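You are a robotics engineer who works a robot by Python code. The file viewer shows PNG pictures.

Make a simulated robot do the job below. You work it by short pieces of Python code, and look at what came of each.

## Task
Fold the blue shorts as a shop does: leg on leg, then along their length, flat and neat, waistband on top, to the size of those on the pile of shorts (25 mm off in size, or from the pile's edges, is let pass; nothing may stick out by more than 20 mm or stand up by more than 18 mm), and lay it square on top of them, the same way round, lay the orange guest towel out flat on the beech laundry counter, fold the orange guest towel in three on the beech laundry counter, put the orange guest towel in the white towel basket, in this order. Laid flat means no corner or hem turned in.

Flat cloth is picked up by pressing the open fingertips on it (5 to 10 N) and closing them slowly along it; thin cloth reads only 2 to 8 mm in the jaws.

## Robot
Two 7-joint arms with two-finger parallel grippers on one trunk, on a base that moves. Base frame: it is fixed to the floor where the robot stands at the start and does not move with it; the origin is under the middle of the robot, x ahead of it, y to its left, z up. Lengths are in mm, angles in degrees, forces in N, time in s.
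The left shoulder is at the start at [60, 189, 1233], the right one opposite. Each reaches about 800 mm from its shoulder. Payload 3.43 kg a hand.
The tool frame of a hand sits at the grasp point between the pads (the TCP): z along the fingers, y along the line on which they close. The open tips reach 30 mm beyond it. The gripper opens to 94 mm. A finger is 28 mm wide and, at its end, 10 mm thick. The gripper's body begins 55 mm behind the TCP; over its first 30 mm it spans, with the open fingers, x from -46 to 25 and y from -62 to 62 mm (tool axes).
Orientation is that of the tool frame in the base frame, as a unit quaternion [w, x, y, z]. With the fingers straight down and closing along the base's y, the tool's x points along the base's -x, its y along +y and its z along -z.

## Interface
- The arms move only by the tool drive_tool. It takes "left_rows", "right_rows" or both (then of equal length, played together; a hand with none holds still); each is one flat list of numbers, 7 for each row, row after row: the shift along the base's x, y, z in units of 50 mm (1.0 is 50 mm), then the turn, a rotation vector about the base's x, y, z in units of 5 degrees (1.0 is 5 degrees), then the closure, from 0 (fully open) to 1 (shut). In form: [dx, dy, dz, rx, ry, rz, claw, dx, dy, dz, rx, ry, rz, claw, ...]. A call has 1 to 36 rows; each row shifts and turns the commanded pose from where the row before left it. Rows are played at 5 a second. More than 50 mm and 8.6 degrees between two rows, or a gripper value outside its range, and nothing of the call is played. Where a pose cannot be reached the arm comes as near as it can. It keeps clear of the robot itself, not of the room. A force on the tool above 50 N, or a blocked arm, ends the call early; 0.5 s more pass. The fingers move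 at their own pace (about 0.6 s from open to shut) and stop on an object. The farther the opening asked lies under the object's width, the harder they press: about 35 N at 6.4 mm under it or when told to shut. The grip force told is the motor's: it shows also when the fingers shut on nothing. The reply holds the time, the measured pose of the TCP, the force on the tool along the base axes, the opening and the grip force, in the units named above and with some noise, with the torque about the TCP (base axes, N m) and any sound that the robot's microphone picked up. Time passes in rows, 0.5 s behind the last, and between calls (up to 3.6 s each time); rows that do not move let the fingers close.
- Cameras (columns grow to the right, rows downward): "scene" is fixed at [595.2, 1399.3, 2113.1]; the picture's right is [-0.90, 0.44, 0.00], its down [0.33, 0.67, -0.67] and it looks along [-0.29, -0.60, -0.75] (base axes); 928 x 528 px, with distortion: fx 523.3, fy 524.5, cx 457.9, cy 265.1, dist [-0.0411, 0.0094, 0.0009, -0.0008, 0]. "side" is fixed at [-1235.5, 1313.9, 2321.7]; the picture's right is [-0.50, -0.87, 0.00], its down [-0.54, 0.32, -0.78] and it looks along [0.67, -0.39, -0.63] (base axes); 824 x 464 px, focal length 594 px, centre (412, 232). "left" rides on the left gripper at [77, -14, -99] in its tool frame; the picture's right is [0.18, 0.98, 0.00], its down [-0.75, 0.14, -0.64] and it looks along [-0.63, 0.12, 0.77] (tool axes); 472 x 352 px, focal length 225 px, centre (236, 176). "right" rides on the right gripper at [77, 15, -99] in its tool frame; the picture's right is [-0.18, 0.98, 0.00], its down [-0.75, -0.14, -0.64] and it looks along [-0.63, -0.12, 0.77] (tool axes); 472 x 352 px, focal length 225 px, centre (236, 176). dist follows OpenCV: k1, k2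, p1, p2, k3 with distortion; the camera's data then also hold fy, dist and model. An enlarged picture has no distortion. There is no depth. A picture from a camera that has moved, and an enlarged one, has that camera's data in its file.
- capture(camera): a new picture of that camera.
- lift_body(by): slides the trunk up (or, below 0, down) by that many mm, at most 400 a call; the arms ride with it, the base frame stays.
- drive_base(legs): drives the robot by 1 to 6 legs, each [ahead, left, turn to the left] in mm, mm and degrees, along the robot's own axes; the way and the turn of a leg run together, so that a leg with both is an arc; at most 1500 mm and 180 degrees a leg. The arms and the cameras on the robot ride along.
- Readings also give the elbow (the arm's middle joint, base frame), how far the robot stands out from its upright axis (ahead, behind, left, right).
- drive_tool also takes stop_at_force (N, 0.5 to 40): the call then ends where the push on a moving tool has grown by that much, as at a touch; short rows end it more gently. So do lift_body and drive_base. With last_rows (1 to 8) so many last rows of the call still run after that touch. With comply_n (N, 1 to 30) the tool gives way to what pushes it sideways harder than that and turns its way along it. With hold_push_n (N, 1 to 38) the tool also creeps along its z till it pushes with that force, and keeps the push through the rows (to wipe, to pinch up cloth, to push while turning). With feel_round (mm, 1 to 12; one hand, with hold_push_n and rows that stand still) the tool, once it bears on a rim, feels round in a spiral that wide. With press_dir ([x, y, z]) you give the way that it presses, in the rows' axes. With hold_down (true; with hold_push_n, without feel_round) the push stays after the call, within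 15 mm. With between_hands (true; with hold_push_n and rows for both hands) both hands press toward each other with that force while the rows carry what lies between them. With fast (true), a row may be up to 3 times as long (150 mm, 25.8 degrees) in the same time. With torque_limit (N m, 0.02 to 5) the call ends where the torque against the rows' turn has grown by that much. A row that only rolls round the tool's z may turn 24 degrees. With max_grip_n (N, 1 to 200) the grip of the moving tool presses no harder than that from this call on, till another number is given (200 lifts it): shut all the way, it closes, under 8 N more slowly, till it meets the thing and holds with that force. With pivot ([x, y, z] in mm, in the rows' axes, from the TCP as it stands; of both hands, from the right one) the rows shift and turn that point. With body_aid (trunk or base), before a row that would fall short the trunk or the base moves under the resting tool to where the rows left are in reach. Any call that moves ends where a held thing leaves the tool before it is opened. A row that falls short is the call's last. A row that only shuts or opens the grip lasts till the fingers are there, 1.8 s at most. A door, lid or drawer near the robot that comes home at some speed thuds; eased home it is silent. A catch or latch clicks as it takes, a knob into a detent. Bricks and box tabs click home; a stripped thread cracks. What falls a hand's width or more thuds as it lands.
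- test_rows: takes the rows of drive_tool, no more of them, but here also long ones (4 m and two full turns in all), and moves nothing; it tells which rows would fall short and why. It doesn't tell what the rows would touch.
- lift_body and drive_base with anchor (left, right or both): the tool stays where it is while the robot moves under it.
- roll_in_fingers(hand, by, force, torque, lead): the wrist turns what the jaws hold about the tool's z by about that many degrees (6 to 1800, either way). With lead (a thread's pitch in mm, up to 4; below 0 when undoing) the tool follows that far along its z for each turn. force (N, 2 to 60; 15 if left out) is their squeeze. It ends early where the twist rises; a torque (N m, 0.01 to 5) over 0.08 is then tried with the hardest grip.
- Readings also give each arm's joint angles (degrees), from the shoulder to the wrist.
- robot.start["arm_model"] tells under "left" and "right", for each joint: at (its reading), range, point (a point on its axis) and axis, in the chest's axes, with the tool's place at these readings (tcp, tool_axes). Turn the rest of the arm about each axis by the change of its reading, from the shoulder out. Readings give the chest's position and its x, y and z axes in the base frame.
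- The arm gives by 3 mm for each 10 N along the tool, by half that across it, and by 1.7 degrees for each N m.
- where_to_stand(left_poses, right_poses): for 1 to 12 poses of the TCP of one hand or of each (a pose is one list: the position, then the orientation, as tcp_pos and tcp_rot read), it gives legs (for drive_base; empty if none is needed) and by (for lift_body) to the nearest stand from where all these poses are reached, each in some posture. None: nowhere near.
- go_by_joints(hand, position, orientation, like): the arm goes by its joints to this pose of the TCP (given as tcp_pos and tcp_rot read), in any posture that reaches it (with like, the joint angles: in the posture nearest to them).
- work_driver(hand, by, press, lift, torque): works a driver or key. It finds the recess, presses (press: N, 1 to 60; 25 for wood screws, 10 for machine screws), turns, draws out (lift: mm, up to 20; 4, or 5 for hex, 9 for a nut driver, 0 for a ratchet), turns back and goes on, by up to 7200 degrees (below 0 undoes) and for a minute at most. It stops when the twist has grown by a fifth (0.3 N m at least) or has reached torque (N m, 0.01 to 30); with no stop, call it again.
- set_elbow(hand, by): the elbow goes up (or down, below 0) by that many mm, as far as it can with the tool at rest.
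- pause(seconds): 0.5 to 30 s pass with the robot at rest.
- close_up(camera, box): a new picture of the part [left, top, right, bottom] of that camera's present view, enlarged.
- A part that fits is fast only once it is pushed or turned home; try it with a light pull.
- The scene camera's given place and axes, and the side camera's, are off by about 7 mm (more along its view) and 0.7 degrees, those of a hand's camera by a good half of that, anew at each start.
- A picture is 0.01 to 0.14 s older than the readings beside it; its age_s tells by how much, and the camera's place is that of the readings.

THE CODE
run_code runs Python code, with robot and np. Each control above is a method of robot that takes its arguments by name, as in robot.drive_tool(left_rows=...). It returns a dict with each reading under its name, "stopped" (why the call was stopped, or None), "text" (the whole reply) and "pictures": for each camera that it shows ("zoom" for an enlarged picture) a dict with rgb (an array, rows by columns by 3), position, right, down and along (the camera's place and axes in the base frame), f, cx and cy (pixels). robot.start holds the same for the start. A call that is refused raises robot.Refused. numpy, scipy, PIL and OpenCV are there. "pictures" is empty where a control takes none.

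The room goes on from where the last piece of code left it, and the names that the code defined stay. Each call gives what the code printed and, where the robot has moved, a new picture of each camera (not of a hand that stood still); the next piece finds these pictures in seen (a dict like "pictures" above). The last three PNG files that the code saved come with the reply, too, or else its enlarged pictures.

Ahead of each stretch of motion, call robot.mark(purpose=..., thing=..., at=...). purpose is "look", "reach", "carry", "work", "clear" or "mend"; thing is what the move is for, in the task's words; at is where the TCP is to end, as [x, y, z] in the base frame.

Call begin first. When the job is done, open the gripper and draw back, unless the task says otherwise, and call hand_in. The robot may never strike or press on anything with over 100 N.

Request:
begin()

```text
The code runs in /workdir/runs/start0.
time_s: 0.0
left_tcp_pos: [346.3, -4.4, 1199.5]
left_tcp_rot: [-0.004, -0.002, 1.0, 0.002]
left_contact_force: [0.0, 0.0, 0.0]
left_moment: [0.0, 0.0, 0.0]
left_finger_gap: 94.0
left_finger_force: 0.1
left_joint angles: [-33.9, 13.0, 0.2, 112.5, 0.2, 54.8, 34.0]
left_elbow: [147.9, 129.8, 1535.1]
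right_tcp_pos: [331.9, -246.1, 1206.1]
right_tcp_rot: [-0.003, 0.002, 1.0, 0.001]
right_contact_force: [0.0, 0.0, 0.0]
right_moment: [0.0, 0.0, 0.0]
right_finger_gap: 94.0
right_finger_force: 0.0
right_joint angles: [11.8, -3.9, 10.0, 120.6, -0.1, 53.6, -11.5]
right_elbow: [100.0, -196.9, 1545.8]
trunk travel left (down, up): [-805.0, 185.0]
robot x, y, heading: [-1.0, 0.9, 0.1]
stands out: [400.0, 230.0, 280.0, 310.0]
chest position: [1.0, -0.8, 1233.1]
chest axes: [[1.0, 0.0, -0.0008], [0.0, 1.0, 0.0006], [0.0008, -0.0006, 1.0]]
at 0 s; pictures: scene, right, left, side
```

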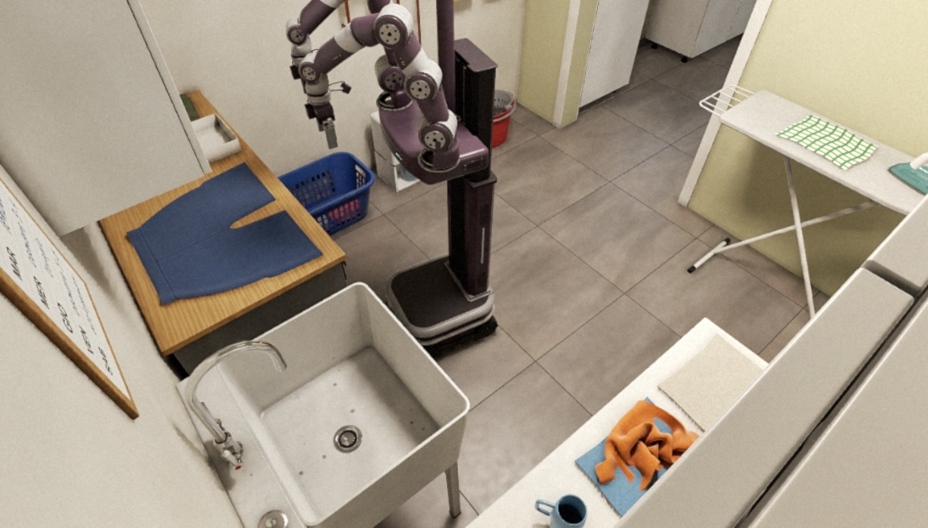

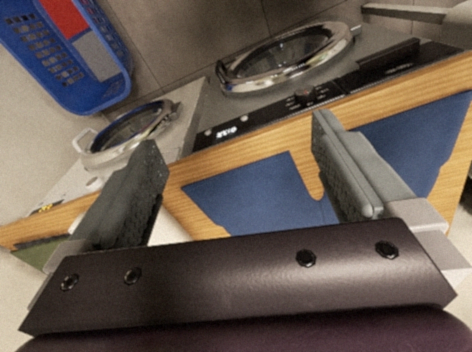

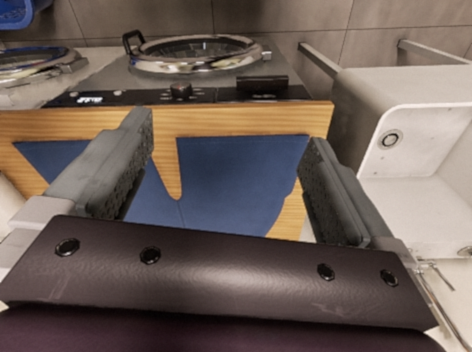

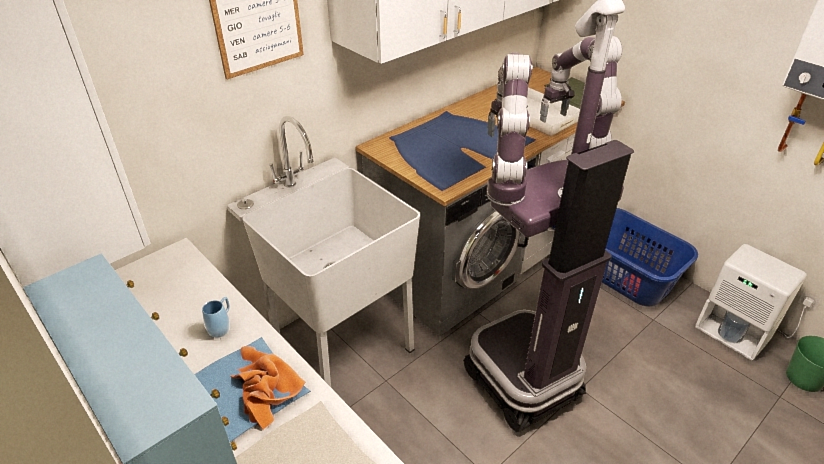

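```python
import numpy as np, cv2
from PIL import Image
print(robot.start.keys())
for k,v in robot.start['pictures'].items():
    print(k,{a:(b if a!='rgb' else b.shape) for a,b in v.items()})
print(robot.start['arm_model'])
r=robot.close_up(camera='scene',box=[80,70,380,370])
print(r['text'])
r=robot.close_up(camera='side',box=[340,30,640,230])
r=robot.close_up(camera='side',box=[170,300,400,464])
```

```text
dict_keys(['stopped', 'text', 'time_s', 'left_tcp_pos', 'left_tcp_rot', 'left_contact_force', 'left_moment', 'left_finger_gap', 'left_finger_force', 'left_joint angles', 'left_elbow', 'right_tcp_pos', 'right_tcp_rot', 'right_contact_force', 'right_moment', 'right_finger_gap', 'right_finger_force', 'right_joint angles', 'right_elbow', 'trunk travel left (down, up)', 'robot x, y, heading', 'stands out', 'chest position', 'chest axes', 'pictures', 'arm_model'])
scene {'position': array([ 595.2, 1399.3, 2113.1]), 'right': array([-0.8981,  0.4397,  0.    ]), 'down': array([ 0.3281,  0.6701, -0.6658]), 'along': array([-0.2928, -0.598 , -0.7461]), 'f': 523.3, 'cx': 457.9, 'cy': 265.1, 'fy': 524.5, 'dist': array([-0.0411,  0.0094,  0.0009, -0.0008,  0.    ]), 'model': 'radial', 'age_s': 0.103, 'rgb': (528, 928, 3)}
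right {'position': array([ 255.6, -232.7, 1305.9]), 'right': array([ 0.1872,  0.9823, -0.0018]), 'down': array([ 0.7589, -0.1435,  0.6352]), 'along': array([ 0.6237, -0.1202, -0.7723]), 'f': 224.7, 'cx': 236.0, 'cy': 176.0, 'age_s': 0.106, 'rgb': (352, 472, 3)}
left {'position': array([ 269.7,  -19. , 1299.8]), 'right': array([-0.1875,  0.9823,  0.0034]), 'down': array([0.7597, 0.1428, 0.6344]), 'along': array([ 0.6227,  0.1214, -0.773 ]), 'f': 224.7, 'cx': 236.0, 'cy': 176.0, 'age_s': 0.134, 'rgb': (352, 472, 3)}
side {'position': array([-1235.5,  1313.9,  2321.7]), 'right': array([-0.5008, -0.8656,  0.    ]), 'down': array([-0.5449,  0.3153, -0.777 ]), 'along': array([ 0.6725, -0.3891, -0.6295]), 'f': 593.9, 'cx': 412.0, 'cy': 232.0, 'age_s': 0.127, 'rgb': (464, 824, 3)}
{'left': {'at': [-33.91, 13.02, 0.17, 112.48, 0.19, 54.77, 33.97], 'range': [[-129.0, 129.0], [-18.0, 155.0], [-26.0, 95.0], [2.0, 147.0], [-164.0, 164.0], [-115.0, 55.0], [-172.0, 172.0]], 'point': [[59.1, 189.5, -99.7], [59.0, 189.6, 0.3], [88.6, 169.7, 155.1], [146.5, 130.7, 301.8], [221.7, 80.2, 279.6], [345.8, -3.2, 172.5], [345.3, -3.1, 102.5]], 'axis': [[-0.0008, 0.0006, 1.0], [0.5579, 0.8299, 0.0], [0.5579, 0.8299, 0.0], [0.5579, 0.8299, 0.0], [-0.6746, 0.4536, 0.5823], [0.5563, 0.831, -0.0027], [0.0071, -0.0015, 1.0]], 'slides': [False, False, False, False, False, False, False], 'tcp': [344.3, -2.9, -32.5], 'tool_axes': [[-1.0, -0.0028, 0.0071], [-0.0028, 1.0, 0.0015], [-0.0071, 0.0015, -1.0]]}, 'right': {'at': [11.78, -3.86, 9.99, 120.64, -0.06, 53.62, -11.51], 'range': [[-129.0, 129.0], [-18.0, 155.0], [-26.0, 95.0], [2.0, 147.0], [-164.0, 164.0], [-115.0, 55.0], [-172.0, 172.0]], 'point': [[59.1, -188.2, -99.4], [59.0, -188.1, 0.6], [48.4, -185.8, 159.0], [98.6, -196.2, 313.2], [186.9, -214.6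, 289.2], [331.2, -244.8, 179.3], [330.8, -244.8, 109.3]], 'axis': [[0.0008, -0.0006, -1.0], [0.2041, 0.9789, -0.0004], [0.2041, 0.9789, -0.0004], [0.2041, 0.9789, -0.0004], [0.7847, -0.1639, -0.5978], [0.2035, 0.9791, -0.0013], [-0.0059, -0.0001, -1.0]], 'slides': [False, False, False, False, False, False, False], 'tcp': [330.0, -244.8, -25.7], 'tool_axes': [[-1.0, 0.0039, 0.0059], [0.0039, 1.0, -0.0001], [-0.0059, -0.0001, -1.0]]}}
1.71 times; it has an f, cx and cy of its own
at 0 s; pictures: 002_zoom.png, 003_zoom.png, 004_zoom.png
```

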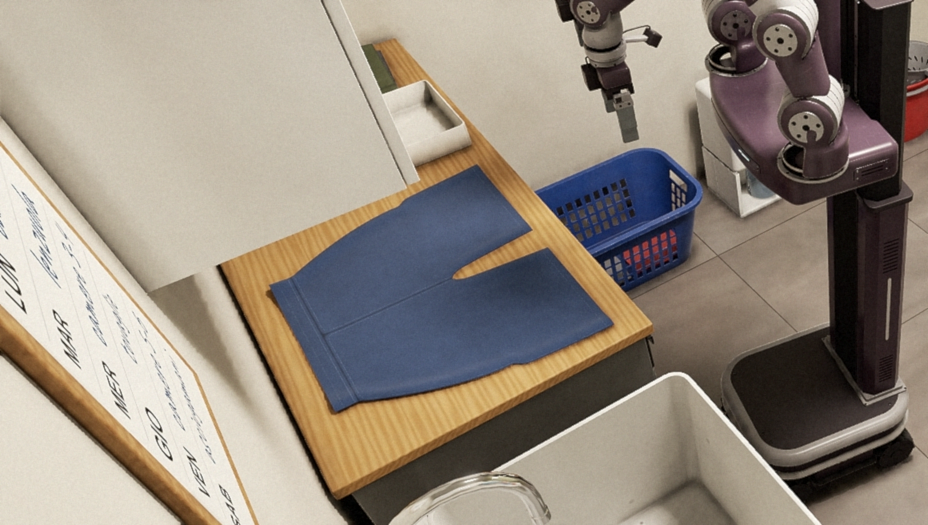

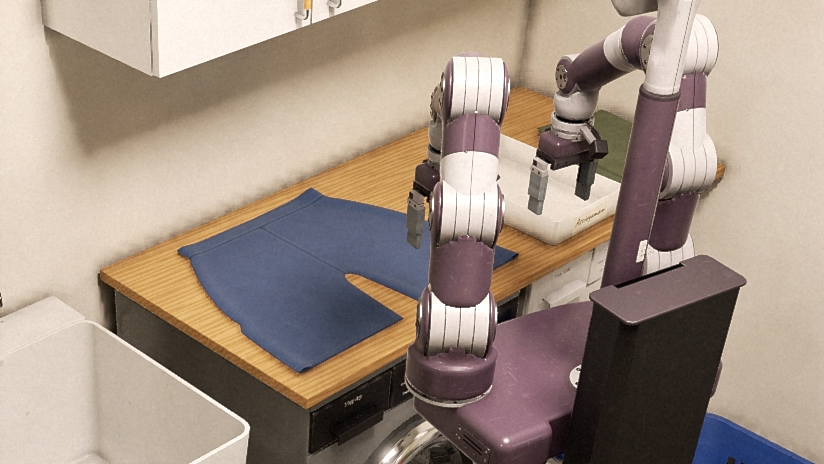

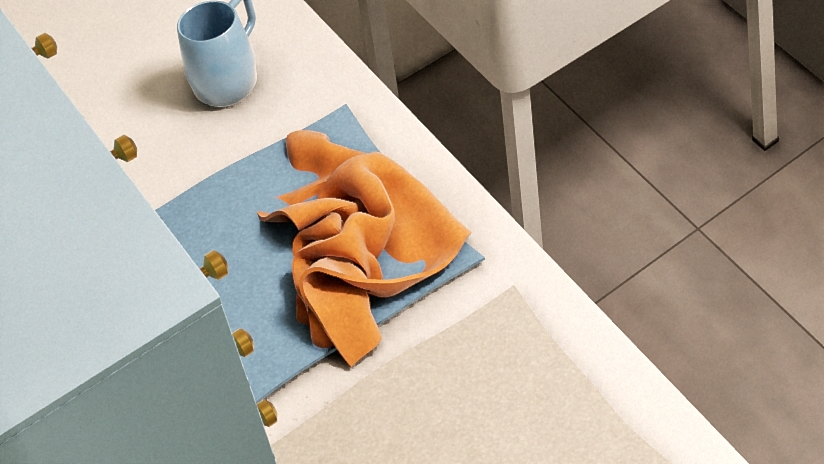

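```python
def ray(p,u,v):
    fx=p['f']; fy=p.get('fy',fx)
    if 'dist' in p and p['dist'] is not None and np.any(p['dist']):
        K=np.array([[fx,0,p['cx']],[0,fy,p['cy']],[0,0,1.]])
        x,y=cv2.undistortPoints(np.array([[[u,v]]],float),K,np.array(p['dist'],float))[0,0]
    else:
        x=(u-p['cx'])/fx; y=(v-p['cy'])/fy
    d=np.array(p['along'])+x*np.array(p['right'])+y*np.array(p['down'])
    return np.array(p['position'],float), d/np.linalg.norm(d)
def onz(p,u,v,z):
    o,d=ray(p,u,v); return o+d*(z-o[2])/d[2]
def proj(p,X):
    X=np.atleast_2d(np.array(X,float))-np.array(p['position'])
    R=np.array([p['right'],p['down'],p['along']],float)
    c=X@R.T
    x=c[:,0]/c[:,2]; y=c[:,1]/c[:,2]
    if 'dist' in p and p['dist'] is not None and np.any(p['dist']):
        k1,k2,p1,p2,k3=p['dist']; r2=x*x+y*y
        rad=1+k1*r2+k2*r2**2+k3*r2**3
        x,y=x*rad+2*p1*x*y+p2*(r2+2*x*x), y*rad+p1*(r2+2*y*y)+2*p2*x*y
    return np.c_[p['f']*x+p['cx'], p.get('fy',p['f'])*y+p['cy']]
def tri(obs):
    A=np.zeros((3,3));b=np.zeros(3);rs=[]
    for p,u,v in obs:
        o,d=ray(p,u,v); M=np.eye(3)-np.outer(d,d); A+=M;b+=M@o;rs.append((o,M))
    X=np.linalg.solve(A,b)
    return X,[round(float(np.linalg.norm(M@(X-o))),1) for o,M in rs]
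def zoom(cam,box):
    r=robot.close_up(camera=cam,box=box); return r['pictures']['zoom']
def save(p,name,scale=1):
    im=p['rgb'] if isinstance(p,dict) else p
    if scale!=1: im=cv2.resize(im,None,fx=scale,fy=scale,interpolation=cv2.INTER_CUBIC)
    Image.fromarray(im).save(name)
np.set_printoptions(precision=1,suppress=True)
S0=robot.start['pictures']
zs=zoom('scene',[80,70,380,370]); zd=zoom('side',[340,30,640,230])
print({k:v for k,v in zs.items() if k!='rgb'})
for n,a,b in [('counter near-left',(652,326),(307,402)),('counter far-left',(334,493),(100,273)),('hem L out',(613,323),(301,373)),('hem L in',(548,248),(402,318)),('waist L',(335,412),(178,251)),('waist R',(271,286),(311,188)),('crotch',(452,277),(345,275)),('hem R out',(476,165),(518,255))]:
    print(n,tri([(zs,*a),(zd,*b)]))
z1=zoom('scene',[150,75,270,175]); z2=zoom('side',[510,55,640,150]); z3=zoom('right',[0,180,160,300])
save(z1,'a.png');save(z2,'b.png');save(z3,'c.png')
```

```text
{'position': array([ 595.2, 1399.3, 2113.1]), 'right': array([-0.9,  0.4,  0. ]), 'down': array([ 0.3,  0.7, -0.7]), 'along': array([-0.3, -0.6, -0.7]), 'f': 897.3, 'cx': 845.7, 'cy': 342.3, 'age_s': 0.103}
counter near-left (array([416.8, 200.7, 864.8]), [0.4, 0.4])
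counter far-left (array([993. , 332. , 870.3]), [0.7, 0.7])
hem L out (array([482.2, 172.9, 877.9]), [0.2, 0.2])
hem L in (array([541.7, -93.8, 875.5]), [1.7, 1.7])
waist L (array([973.1, 164.3, 880.1]), [3.2, 3.2])
waist R (array([1052.4, -211. ,  888.4]), [4.7, 4.7])
crotch (array([732.5, -90.7, 874.8]), [0.2, 0.2])
hem R out (array([ 620.4, -443.6,  872.7]), [1.6, 1.6])
at 0 s; pictures: a.png, b.png, c.png
```

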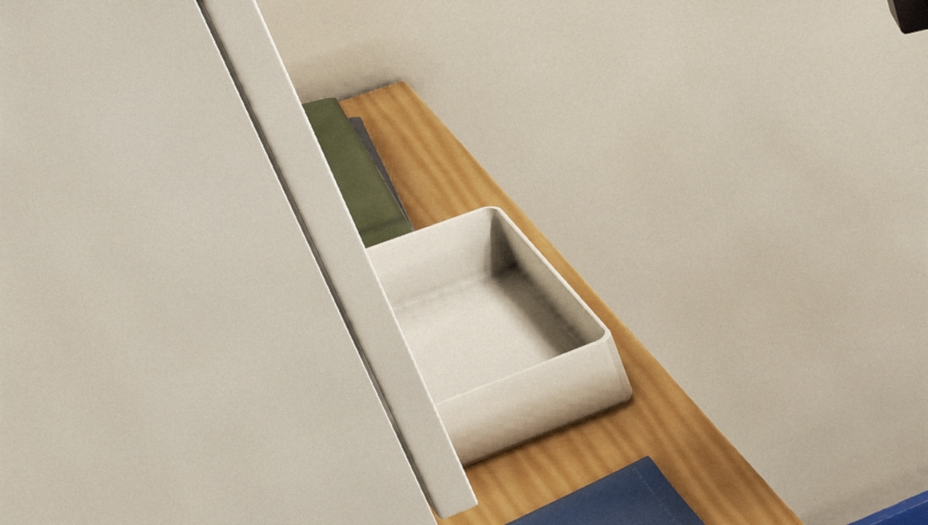

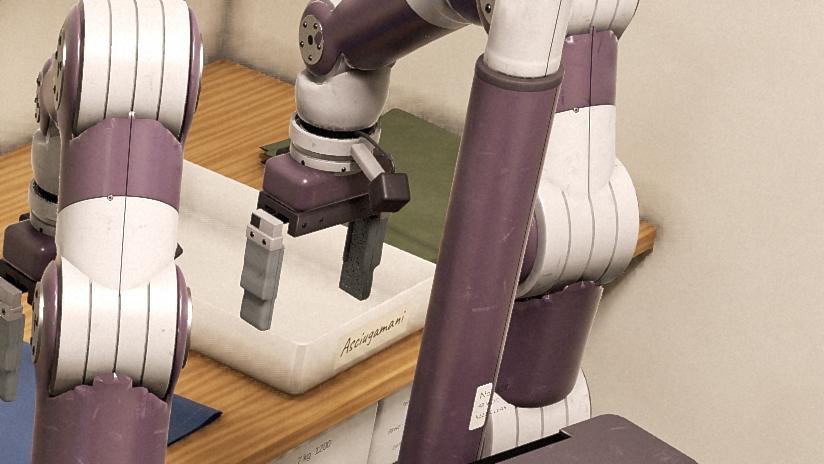

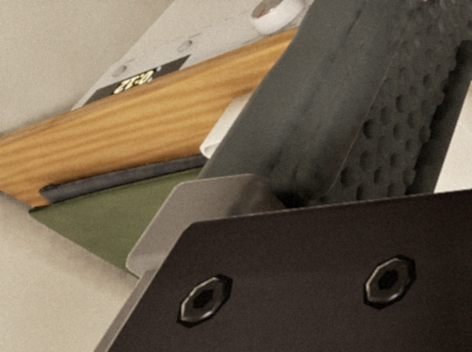

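```python
TH=np.radians(12.8)
EU=np.array([np.cos(TH),np.sin(TH),0]); EV=np.array([-np.sin(TH),np.cos(TH),0])
def W(u,v,z): return u*EU+v*EV+np.array([0,0,z])
def UV(X): X=np.array(X,float); return np.array([X@EU,X@EV,X[2]])
def ortho(p,z,u0,u1,v0,v1,s=1.0,grid=50):
    # picture: up=+u, left=+v
    us=np.arange(u1,u0,-1/s); vs=np.arange(v1,v0,-1/s)
    U,V=np.meshgrid(us,vs,indexing='ij')
    X=U[...,None]*EU+V[...,None]*EV+np.array([0,0,z])
    Xf=X.reshape(-1,3)
    px=proj(p,Xf).astype(np.float32)
    behind=((Xf-p['position'])@np.array(p['along']))<1
    px[behind]=-100
    px=px.reshape(U.shape+(2,))
    im=cv2.remap(p['rgb'],px[...,0],px[...,1],cv2.INTER_CUBIC)
    im=np.ascontiguousarray(im)
    if grid:
        ov=im.copy()
        for u in np.arange(np.ceil(u0/grid)*grid,u1,grid):
            r=int(round((u1-u)*s)); cv2.line(ov,(0,r),(im.shape[1],r),(255,255,255),1)
        for v in np.arange(np.ceil(v0/grid)*grid,v1,grid):
            c=int(round((v1-v)*s)); cv2.line(ov,(c,0),(c,im.shape[0]),(255,255,255),1)
        im=cv2.addWeighted(im,0.75,ov,0.25,0)
        for u in np.arange(np.ceil(u0/grid)*grid,u1,grid):
            r=int(round((u1-u)*s)); cv2.putText(im,str(int(u)),(2,r-2),0,0.38,(255,255,0),1)
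        for v in np.arange(np.ceil(v0/grid)*grid,v1,grid):
            c=int(round((v1-v)*s)); cv2.putText(im,str(int(v)),(c+1,12),0,0.35,(255,255,0),1)
    return im
zs2=zoom('scene',[90,70,360,370])
save(ortho(zs2,872,380,1120,-1400,150,0.9),'a.png')
save(ortho(zd,872,380,1120,-1400,150,0.9),'b.png')
save(ortho(S0['right'],872,380,1120,-1400,150,0.9),'c.png')
```

```text
at 0 s; pictures: a.png, b.png, c.png
```

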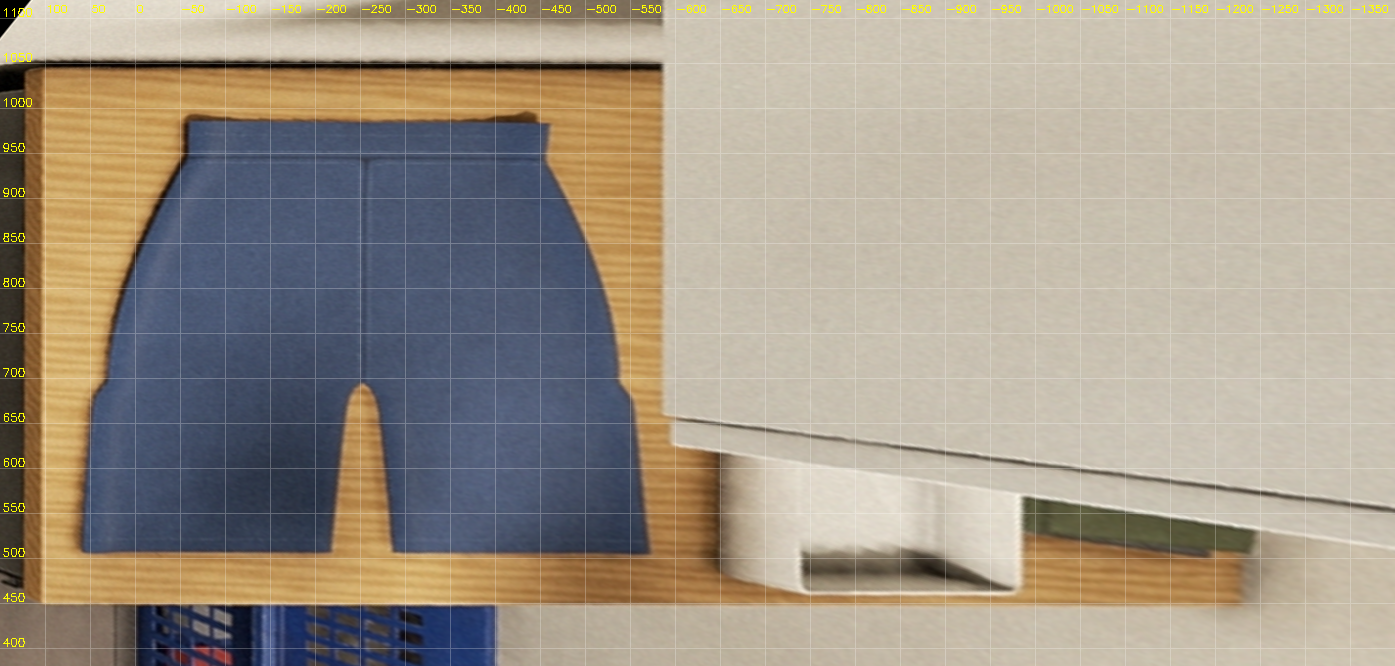

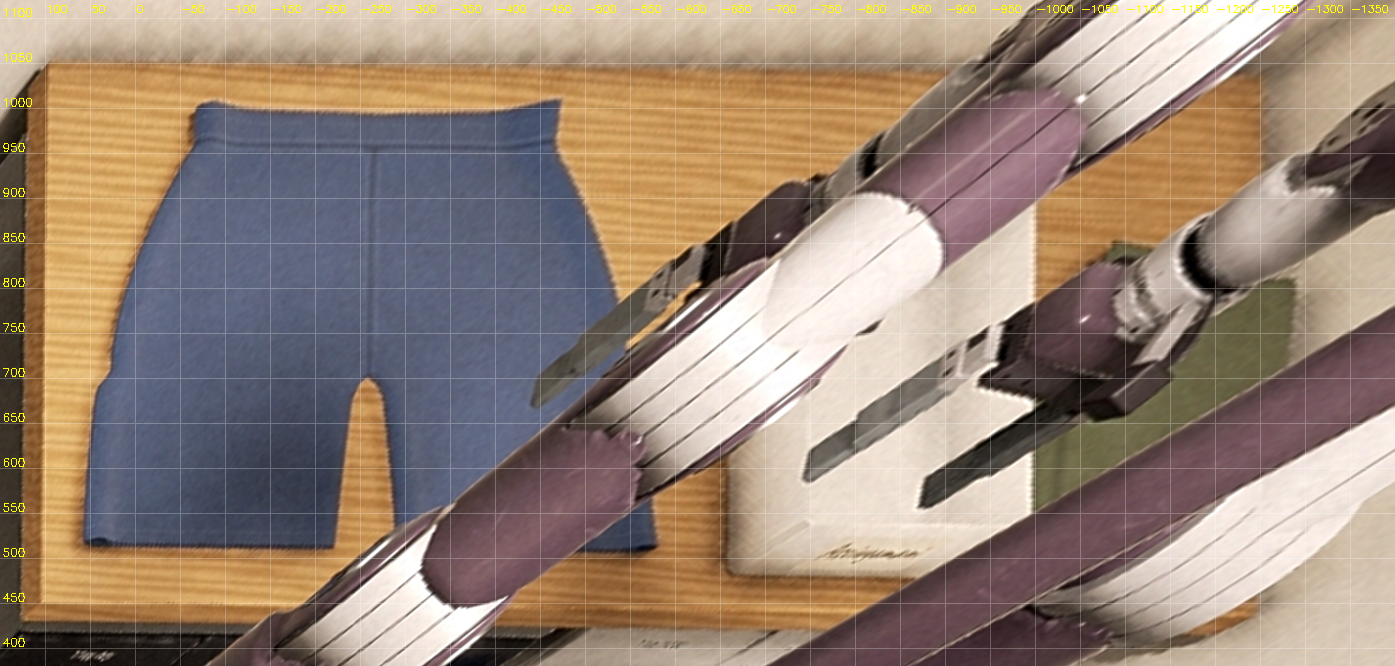

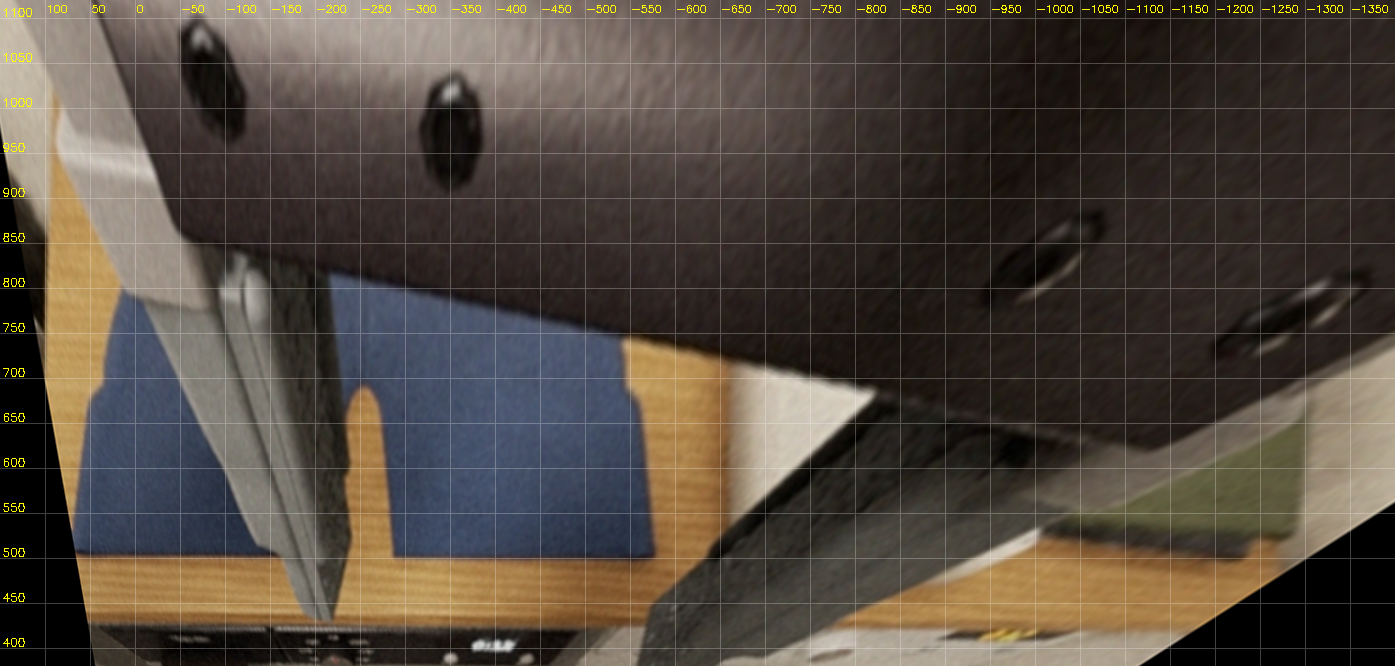

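```python
z1=zoom('side',[540,68,610,108]); z2=zoom('scene',[165,84,235,124]); z3=zoom('right',[0,225,80,285])
save(z1,'a.png');save(z2,'b.png');save(z3,'c.png',2)
```

```text
at 0 s; pictures: a.png, b.png, c.png
```

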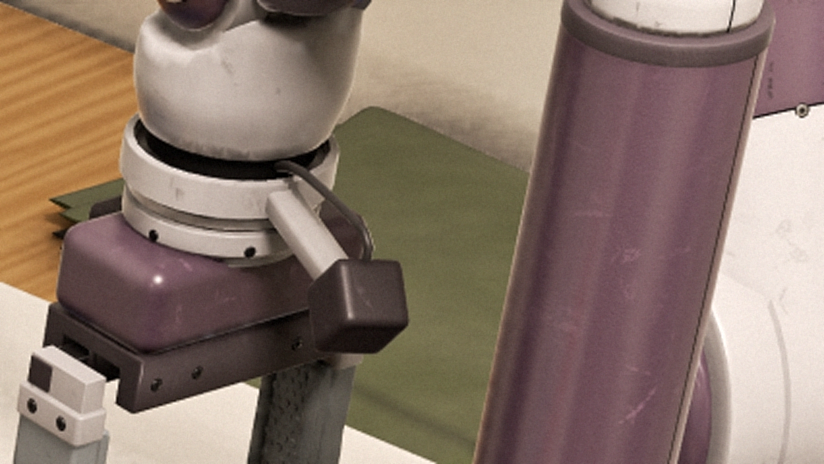

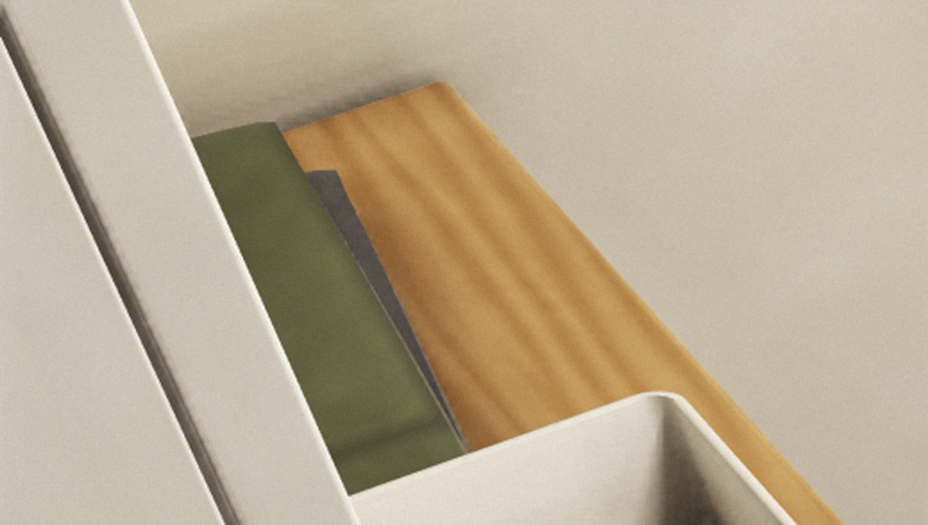

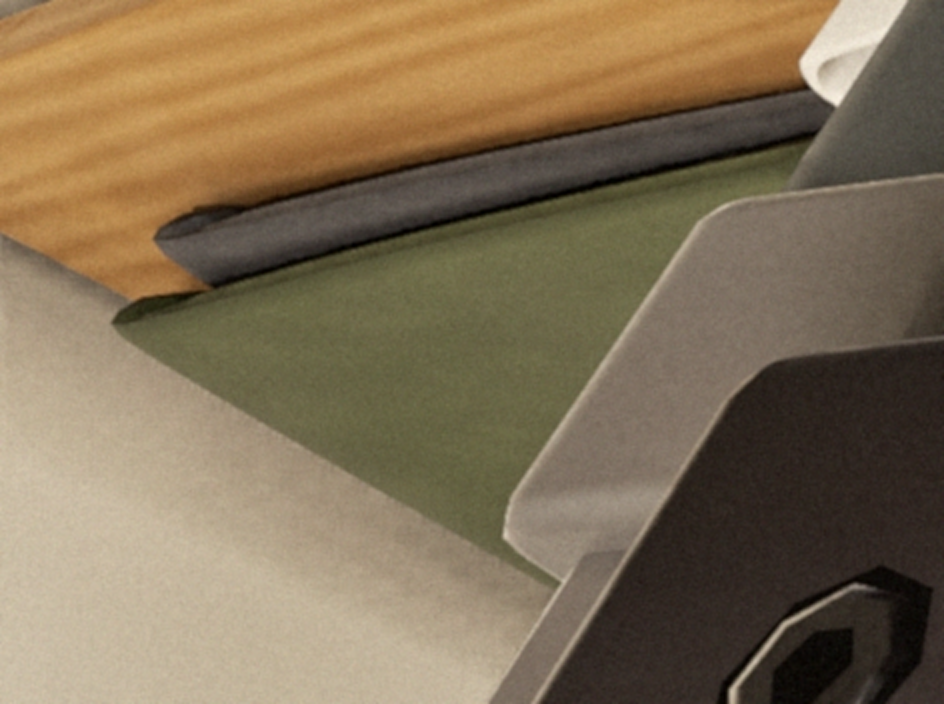

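```python
X,e=tri([(z2,276,123),(z3,56.5,161)]);print('green near-right',UV(X),e)
X,e=tri([(z2,335,171),(z3,78,119)]);print('grey near-right',UV(X),e)
for z in (895,905,915):
    print(z,'far right',UV(onz(z1,372,107,z)),'far left',UV(onz(z1,50,200,z)),'near right',UV(onz(z2,276,123,z)),'near edge',UV(onz(z2,465,452,z)),'seam',UV(onz(z2,435,420,z)),UV(onz(z2,335,455,z)))
za=zoom('scene',[0,0,300,300]); zb=zoom('side',[300,0,600,170]); 
save(za,'a.png');save(zb,'b.png')
zc=zoom('side',[400,180,680,450]); save(zc,'c.png')
```

```text
green near-right [  506.2 -1219.3   890.8] [10.1, 10.1]
grey near-right [  496.3 -1207.9   873.2] [9.8, 9.8]
895 far right [  780.7 -1241.5   895. ] far left [  823.5 -1043.9   895. ] near right [  511.7 -1188.7   895. ] near edge [ 536.5 -942.3  895. ] seam [ 537.2 -967.4  895. ] [ 570.6 -967.5  895. ]
905 far right [  768.9 -1221.9   905. ] far left [  811.3 -1025.7   905. ] near right [  514.8 -1168.8   905. ] near edge [ 539.4 -924.4  905. ] seam [ 540.1 -949.3  905. ] [ 573.2 -949.4  905. ]
915 far right [  757.  -1202.3   915. ] far left [  799.1 -1007.5   915. ] near right [  517.9 -1148.9   915. ] near edge [ 542.3 -906.5  915. ] seam [ 543.  -931.2  915. ] [ 575.8 -931.4  915. ]
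at 0 s; pictures: a.png, b.png, c.png
```

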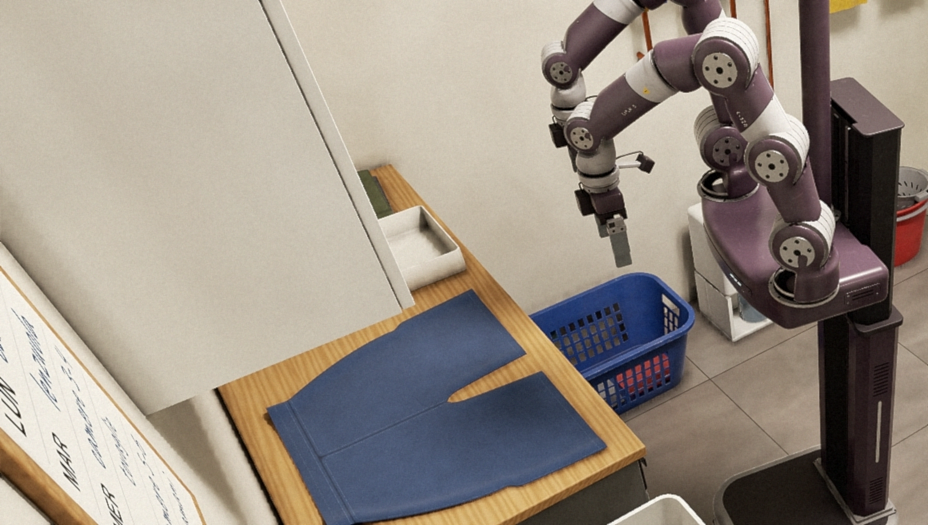

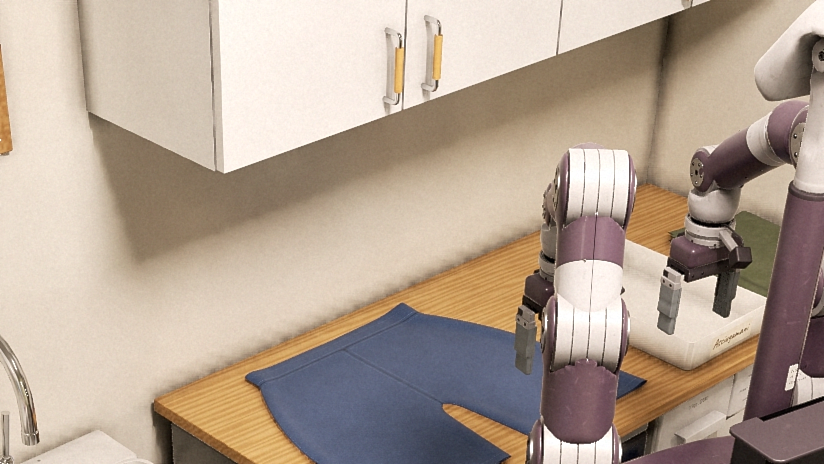

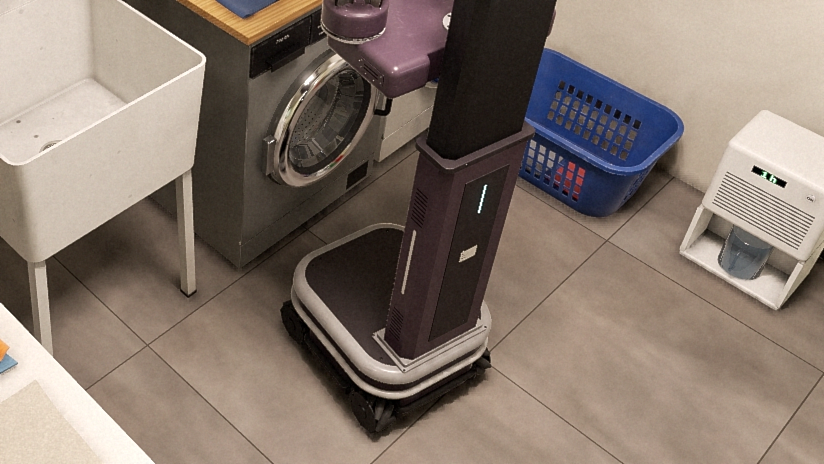

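```python
X,e=tri([(za,413,305),(zb,225,174)]);print('cab front-left-bottom',UV(X),e)
X,e=tri([(za,146,415),(zb,88,112)]);print('cab back-left-bottom',UV(X),e)
save(ortho(S0['side'],0,-1400,1100,-1400,1800,0.35,grid=200),'a.png')
save(ortho(S0['scene'],0,-1400,1100,-1400,1800,0.35,grid=200),'b.png')
z4=zoom('scene',[260,130,520,380]);save(z4,'c.png')
```

```text
cab front-left-bottom [ 740.9  178.5 1399.2] [1.5, 1.5]
cab back-left-bottom [1053.5  181.1 1398.4] [2.1, 2.1]
at 0 s; pictures: a.png, b.png, c.png
```

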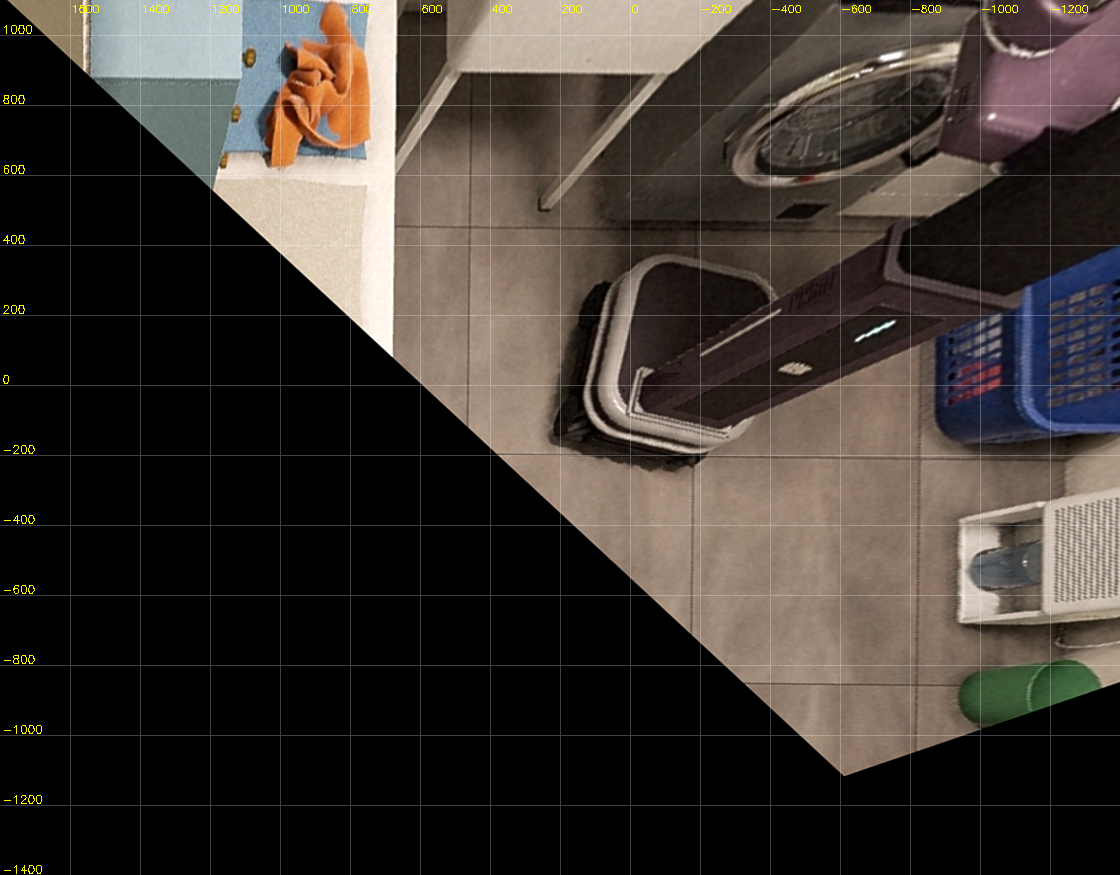

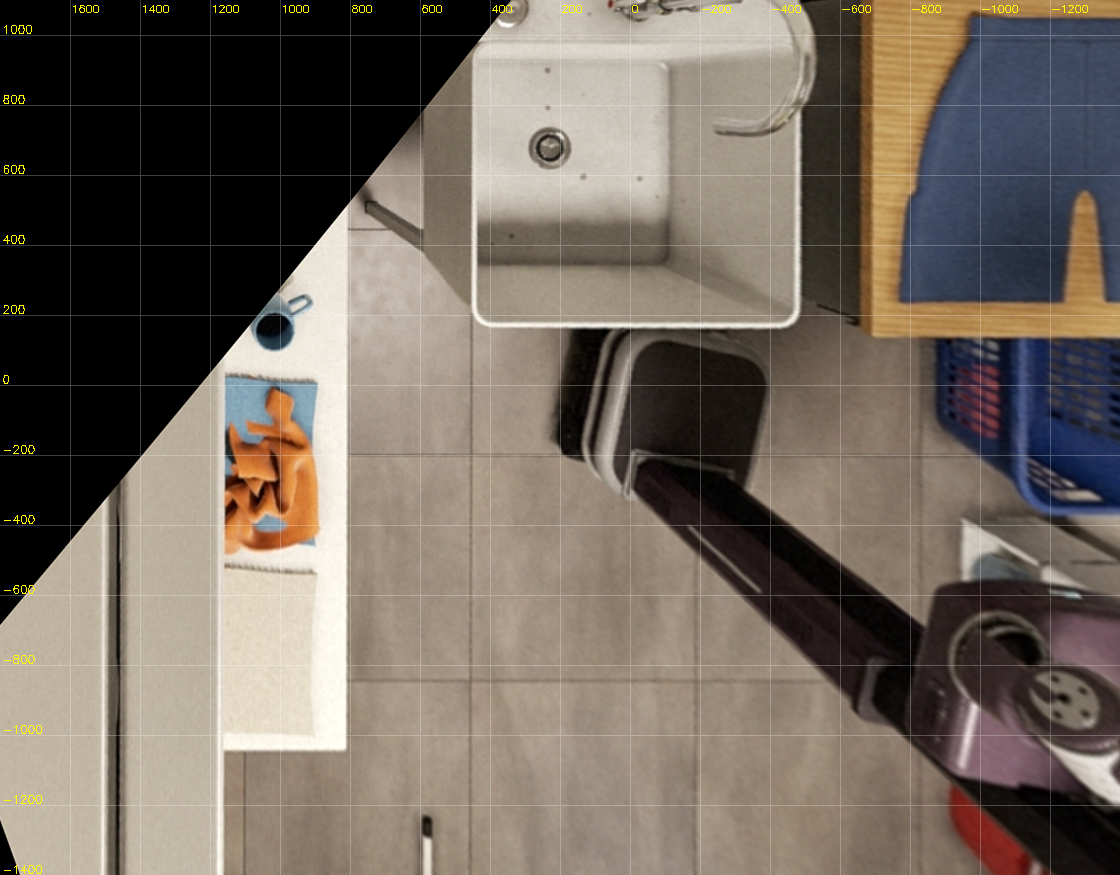

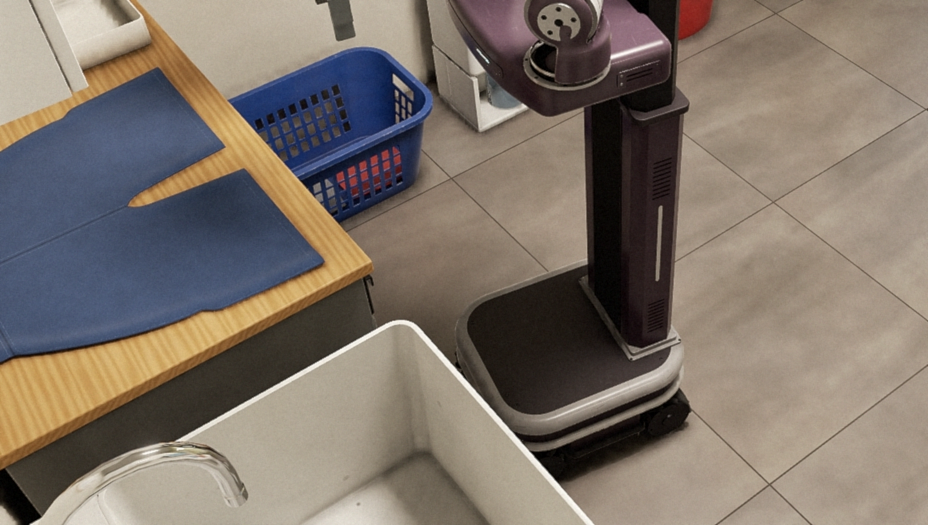

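```python
from scipy.spatial.transform import Rotation as Rot, Slerp
from scipy.optimize import least_squares
AM=robot.start['arm_model']
def fk(hand,q):
    m=AM[hand]; R=np.eye(3); t=np.zeros(3); pts=[]
    for i in range(7):
        p=np.array(m['point'][i]); a=np.array(m['axis'][i]); a=a/np.linalg.norm(a)
        pts.append(R@p+t)
        Ri=Rot.from_rotvec(a*np.radians(q[i]-m['at'][i])).as_matrix()
        t=t+R@(p-Ri@p); R=R@Ri
    return R@np.array(m['tcp'])+t, R@np.array(m['tool_axes']).T, np.array(pts)
def Rz(d): return Rot.from_euler('z',d,degrees=True).as_matrix()
def Rx(d): return Rot.from_euler('x',d,degrees=True).as_matrix()
def Ry(d): return Rot.from_euler('y',d,degrees=True).as_matrix()
RW=Rz(np.degrees(TH))   # counter frame -> base frame
R0=np.diag([-1.,1,-1])
def ik(hand,P,R,stand,q0=None):
    # P,R in counter frame; stand=(u,v,heading,zchest)
    C=Rz(stand[2]); p=C.T@(np.array(P)-np.array([stand[0],stand[1],stand[3]])); Rr=C.T@R
    m=AM[hand]; lo=np.array(m['range'])[:,0]+2; hi=np.array(m['range'])[:,1]-2
    best=None
    for s in ([q0] if q0 is not None else [])+[m['at'],[0,50,20,50,0,20,0],[0,50,20,50,60,20,0],[0,50,20,50,-60,20,0],[0,50,20,50,0,-20,0]]:
        def f(q):
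            a,b,_=fk(hand,q)
            return np.r_[a-p,200*Rot.from_matrix(b@Rr.T).as_rotvec(),0.02*(q[2]-0.3*q[3])]
        r=least_squares(f,np.clip(np.array(s,float),lo+.1,hi-.1),bounds=(lo,hi),max_nfev=60)
        e=np.linalg.norm(r.fun[:6])
        if best is None or e<best[0]: best=(e,r.x)
        if e<1: break
    e,q=best
    a,b,pts=fk(hand,q)
    pts=np.vstack([pts,a])@C.T+np.array([stand[0],stand[1],stand[3]])
    return e,q,pts
def segs(pts,n=8):
    out=[];rad=[]
    for (i,j,r) in [(0,1,65),(1,2,60),(2,3,55),(3,4,50),(4,5,45),(5,6,48),(6,7,45)]:
        for t in np.linspace(0,1,n): out.append(pts[i]*(1-t)+pts[j]*t); rad.append(r)
    return np.array(out),np.array(rad)
def armgap(pl,pr):
    a,ra=segs(pl);b,rb=segs(pr)
    return (np.linalg.norm(a[:,None]-b[None],axis=2)-ra[:,None]-rb[None]).min()
def tool(yaw=0,tilt=0,side=0):
    # fingers down; tilt>0 points them toward +x(after yaw) about the closing axis; side>0 points them toward +y
    return Rz(yaw)@Rx(side)@Ry(-tilt)@R0
print(tool(0,40)[:,2],tool(0,0,30)[:,2])
def tcp_from_tip(tip,R): return np.array(tip,float)-30*R[:,2]
for hd,uc in [(-30,165),(-45,160),(-60,170),(-75,195),(-90,235)]:
  for tl,tr in [(35,35),(45,35)]:
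    for vc in (-350,-250,-150,150,250,330):
        st=(uc,vc,hd,1170)
        if vc<0: A,B=(955,-450,875),(550,-550,875)
        else: A,B=(955,-60,885),(550,40,885)
        RL=tool(0,tl);RR=tool(0,tr)
        e1,q1,p1=ik('left',tcp_from_tip(A,RL),RL,st); e2,q2,p2=ik('right',tcp_from_tip(B,RR),RR,st)
        print(hd,tl,tr,vc,'err %.0f %.0f gap %.0f'%(e1,e2,armgap(p1,p2)),q1.round(),q2.round())
```

```text
[ 0.6  0.  -0.8] [ 0.   0.5 -0.9]
-30 35 35 -350 err 0 0 gap 163 [  5.  76.  11.  36. -31.  28.  48.] [-29.  33.  33. 111.  -2. -32.   0.]
-30 35 35 -250 err 19 0 gap 203 [ -3. 100. -12.  20. -27.  42.  47.] [-10.  34.  32. 107. -24. -29.   4.]
-30 35 35 -150 err 66 0 gap 231 [ -9. 101. -12.  20. -31.  37.  56.] [  5.  39.  29.  98. -53. -25.  20.]
-30 35 35 150 err 22 0 gap 50 [ -4.  99. -12.  20. -27.  42.  48.] [-46.  32.  33. 109.  18. -29.  -3.]
-30 35 35 250 err 70 0 gap 92 [-10. 100. -12.  20. -31.  37.  56.] [-27.  31.  33. 112.  -4. -31.   1.]
-30 35 35 330 err 113 0 gap 128 [-14. 100. -12.  20. -34.  33.  62.] [-12.  32.  33. 109. -22. -29.   5.]
-30 45 35 -350 err 0 0 gap 156 [  4.  71.  14.  48. -75.  19.  93.] [-29.  33.  33. 111.  -2. -32.   0.]
-30 45 35 -250 err 3 0 gap 190 [ -5. 103. -12.  20. -41.  38.  61.] [-10.  34.  32. 107. -24. -29.   4.]
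-30 45 35 -150 err 53 0 gap 206 [-11. 103. -12.  20. -46.  34.  69.] [  5.  39.  29.  98. -53. -25.  20.]
-30 45 35 150 err 6 0 gap 41 [ -6. 102. -12.  20. -41.  38.  60.] [-46.  32.  33. 109.  18. -29.  -3.]
-30 45 35 250 err 56 0 gap 80 [-12. 102. -12.  20. -45.  34.  68.] [-27.  31.  33. 112.  -4. -31.   1.]
-30 45 35 330 err 102 0 gap 115 [-16. 102. -12.  20. -48.  31.  74.] [-12.  32.  33. 109. -22. -29.   5.]
-45 35 35 -350 err 0 0 gap 144 [ 23.  64.  16.  55. -46.  17.  63.] [-41.  38.  30. 100.  -6. -23.   2.]
-45 35 35 -250 err 0 0 gap 201 [ 14.  78.  10.  33. -33.  33.  55.] [-25.  40.  29.  96. -33. -21.  15.]
-45 35 35 -150 err 29 0 gap 231 [  6. 100. -12.  20. -30.  42.  54.] [-12.  45.  26.  86. -70. -20.  41.]
-45 35 35 150 err 0 0 gap 44 [ 13.  79.   9.  30. -31.  36.  54.] [-56.  36.  30. 100.  17. -21.  -7.]
-45 35 35 250 err 33 0 gap 84 [  6.  99. -12.  20. -30.  43.  54.] [-39.  36.  30. 101.  -9. -22.   4.]
-45 35 35 330 err 75 0 gap 115 [  1. 100. -12.  20. -33.  38.  60.] [-27.  38.  29.  97. -32. -20.  15.]
-45 45 35 -350 err 0 0 gap 141 [  22.   62.   19.   63. -109.   17.  127.] [-41.  38.  30. 100.  -6. -23.   2.]
-45 45 35 -250 err 0 0 gap 195 [ 12.  73.  13.  45. -70.  24.  92.] [-25.  40.  29.  96. -33. -21.  15.]
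-45 45 35 -150 err 15 0 gap 209 [  5. 103. -12.  20. -44.  39.  67.] [-12.  45.  26.  86. -70. -20.  41.]
-45 45 35 150 err 0 0 gap 42 [ 11.  73.  13.  43. -65.  26.  88.] [-56.  36.  30. 100.  17. -21.  -7.]
-45 45 35 250 err 19 0 gap 70 [  4. 102. -12.  20. -44.  40.  67.] [-39.  36.  30. 101.  -9. -22.   4.]
-45 45 35 330 err 63 0 gap 103 [ -0. 102. -12.  20. -47.  36.  72.] [-27.  38.  29.  97. -32. -20.  15.]
-60 35 35 -350 err 0 0 gap 117 [ 43.  55.  21.  69. -79.  10.  93.] [-52.  41.  28.  93. -16. -17.   9.]
-60 35 35 -250 err 0 0 gap 176 [ 32.  63.  17.  56. -52.  20.  74.] [-38.  45.  26.  87. -51. -16.  32.]
-60 35 35 -150 err 0 0 gap 224 [ 23.  81.   9.  28. -34.  38.  60.] [-26.  51.  22.  75. -93. -19.  65.]
-60 35 35 150 err 0 0 gap 29 [ 31.  63.  16.  55. -49.  22.  71.] [-65.  39.  28.  94.  11. -16.  -6.]
-60 35 35 250 err 0 0 gap 81 [ 22.  83.   7.  24. -32.  42.  57.] [-50.  40.  28.  93. -20. -16.  12.]
-60 35 35 330 err 33 0 gap 104 [ 17.  99. -12.  20. -31.  45.  58.] [-39.  42.  26.  88. -50. -16.  32.]
-60 45 35 -350 err 0 0 gap 115 [  41.   55.   23.   75. -139.   20.  154.] [-52.  41.  28.  93. -16. -17.   9.]
-60 45 35 -250 err 0 0 gap 172 [  30.   61.   19.   63. -102.   21.  125.] [-38.  45.  26.  87. -51. -16.  32.]
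-60 45 35 -150 err 0 0 gap 216 [ 21.  75.  12.  41. -65.  29.  91.] [-26.  51.  22.  75. -93. -19.  65.]
-60 45 35 150 err 0 0 gap 26 [ 29.  61.  19.  62. -97.  21. 120.] [-65.  39.  28.  94.  11. -16.  -6.]
-60 45 35 250 err 0 0 gap 78 [ 20.  76.  12.  39. -61.  31.  88.] [-50.  40.  28.  93. -20. -16.  12.]
-60 45 35 330 err 20 0 gap 88 [ 15. 102. -12.  20. -45.  42.  71.] [-39.  42.  26.  88. -50. -16.  32.]
-75 35 35 -350 err 0 0 gap 74 [  63.   48.   24.   80. -134.   10.  144.] [ -61.   43.   27.   89.  149.   16. -162.]
-75 35 35 -250 err 0 0 gap 144 [ 51.  53.  21.  72. -86.  14. 106.] [ -48.   48.   24.   81.  108.   16. -131.]
-75 35 35 -150 err 0 0 gap 192 [ 41.  63.  17.  56. -54.  24.  81.] [ -38.   56.   20.   66.   69.   22. -100.]
-75 35 35 150 err 0 0 gap -8 [ 50.  52.  21.  71. -79.  15. 100.] [-74.  40.  28.  92.  -2. -15.   1.]
-75 35 35 250 err 0 0 gap 65 [ 40.  63.  16.  55. -51.  25.  78.] [ -60.   42.   27.   89.  143.   15. -157.]
-75 35 35 330 err 0 0 gap 106 [ 33.  80.   9.  29. -36.  41.  64.] [ -50.   46.   25.   83.  110.   15. -132.]
-75 45 35 -350 err 0 0 gap 74 [  62.   49.   26.   86. -159.   26.  170.] [ -61.   43.   27.   89.  149.   16. -162.]
-75 45 35 -250 err 0 0 gap 142 [  49.   53.   23.   77. -130.   24.  152.] [ -48.   48.   24.   81.  108.   16. -131.]
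-75 45 35 -150 err 0 0 gap 189 [ 39.  62.  19.  63. -95.  25. 123.] [ -38.   56.   20.   66.   69.   22. -100.]
-75 45 35 150 err 0 0 gap -8 [  48.   52.   23.   77. -125.   23.  148.] [-74.  40.  28.  92.  -2. -15.   1.]
-75 45 35 250 err 0 0 gap 62 [ 38.  61.  18.  62. -90.  25. 118.] [ -60.   42.   27.   89.  143.   15. -157.]
-75 45 35 330 err 0 0 gap 102 [ 31.  75.  12.  41. -63.  34.  92.] [ -50.   46.   25.   83.  110.   15. -132.]
-90 35 35 -350 err 0 0 gap 25 [  84.   36.   42.   78. -162.   11.  167.] [ -69.   43.   27.   90.  137.   18. -156.]
-90 35 35 -250 err 0 0 gap 103 [  70.   46.   25.   84. -128.   14.  145.] [ -57.   49.   24.   79.   96.   18. -125.]
-90 35 35 -150 err 0 0 gap 149 [ 59.  52.  22.  73. -84.  17. 111.] [-47.  60.  18.  61.  61.  26. -96.]
-90 35 35 150 err 0 0 gap -62 [  69.   45.   25.   84. -120.   14.  138.] [ -82.   31.   42.   86.  162.   15. -169.]
-90 35 35 250 err 0 0 gap 34 [ 58.  52.  22.  72. -78.  18. 105.] [ -68.   41.   27.   90.  131.   17. -151.]
-90 35 35 330 err 0 0 gap 88 [ 50.  61.  17.  57. -55.  27.  86.] [ -58.   46.   24.   81.   98.   18. -125.]
-90 45 35 -350 err 0 0 gap 25 [  84.   18.   82.   49. -162.   15.  167.] [ -69.   43.   27.   90.  137.   18. -156.]
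-90 45 35 -250 err 0 0 gap 103 [  69.   47.   27.   89. -149.   30.  168.] [ -57.   49.   24.   79.   96.   18. -125.]
-90 45 35 -150 err 0 0 gap 149 [  57.   53.   23.   78. -120.   27.  148.] [-47.  60.  18.  61.  61.  26. -96.]
-90 45 35 150 err 0 0 gap -62 [  68.   46.   27.   89. -145.   29.  165.] [ -82.   31.   42.   86.  162.   15. -169.]
-90 45 35 250 err 0 0 gap 34 [  55.   52.   23.   78. -116.   26.  144.] [ -68.   41.   27.   90.  131.   17. -151.]
-90 45 35 330 err 0 0 gap 85 [ 48.  60.  19.  63. -88.  28. 121.] [ -58.   46.   24.   81.   98.   18. -125.]
at 0 s; pictures: none, as the robot has not moved
```

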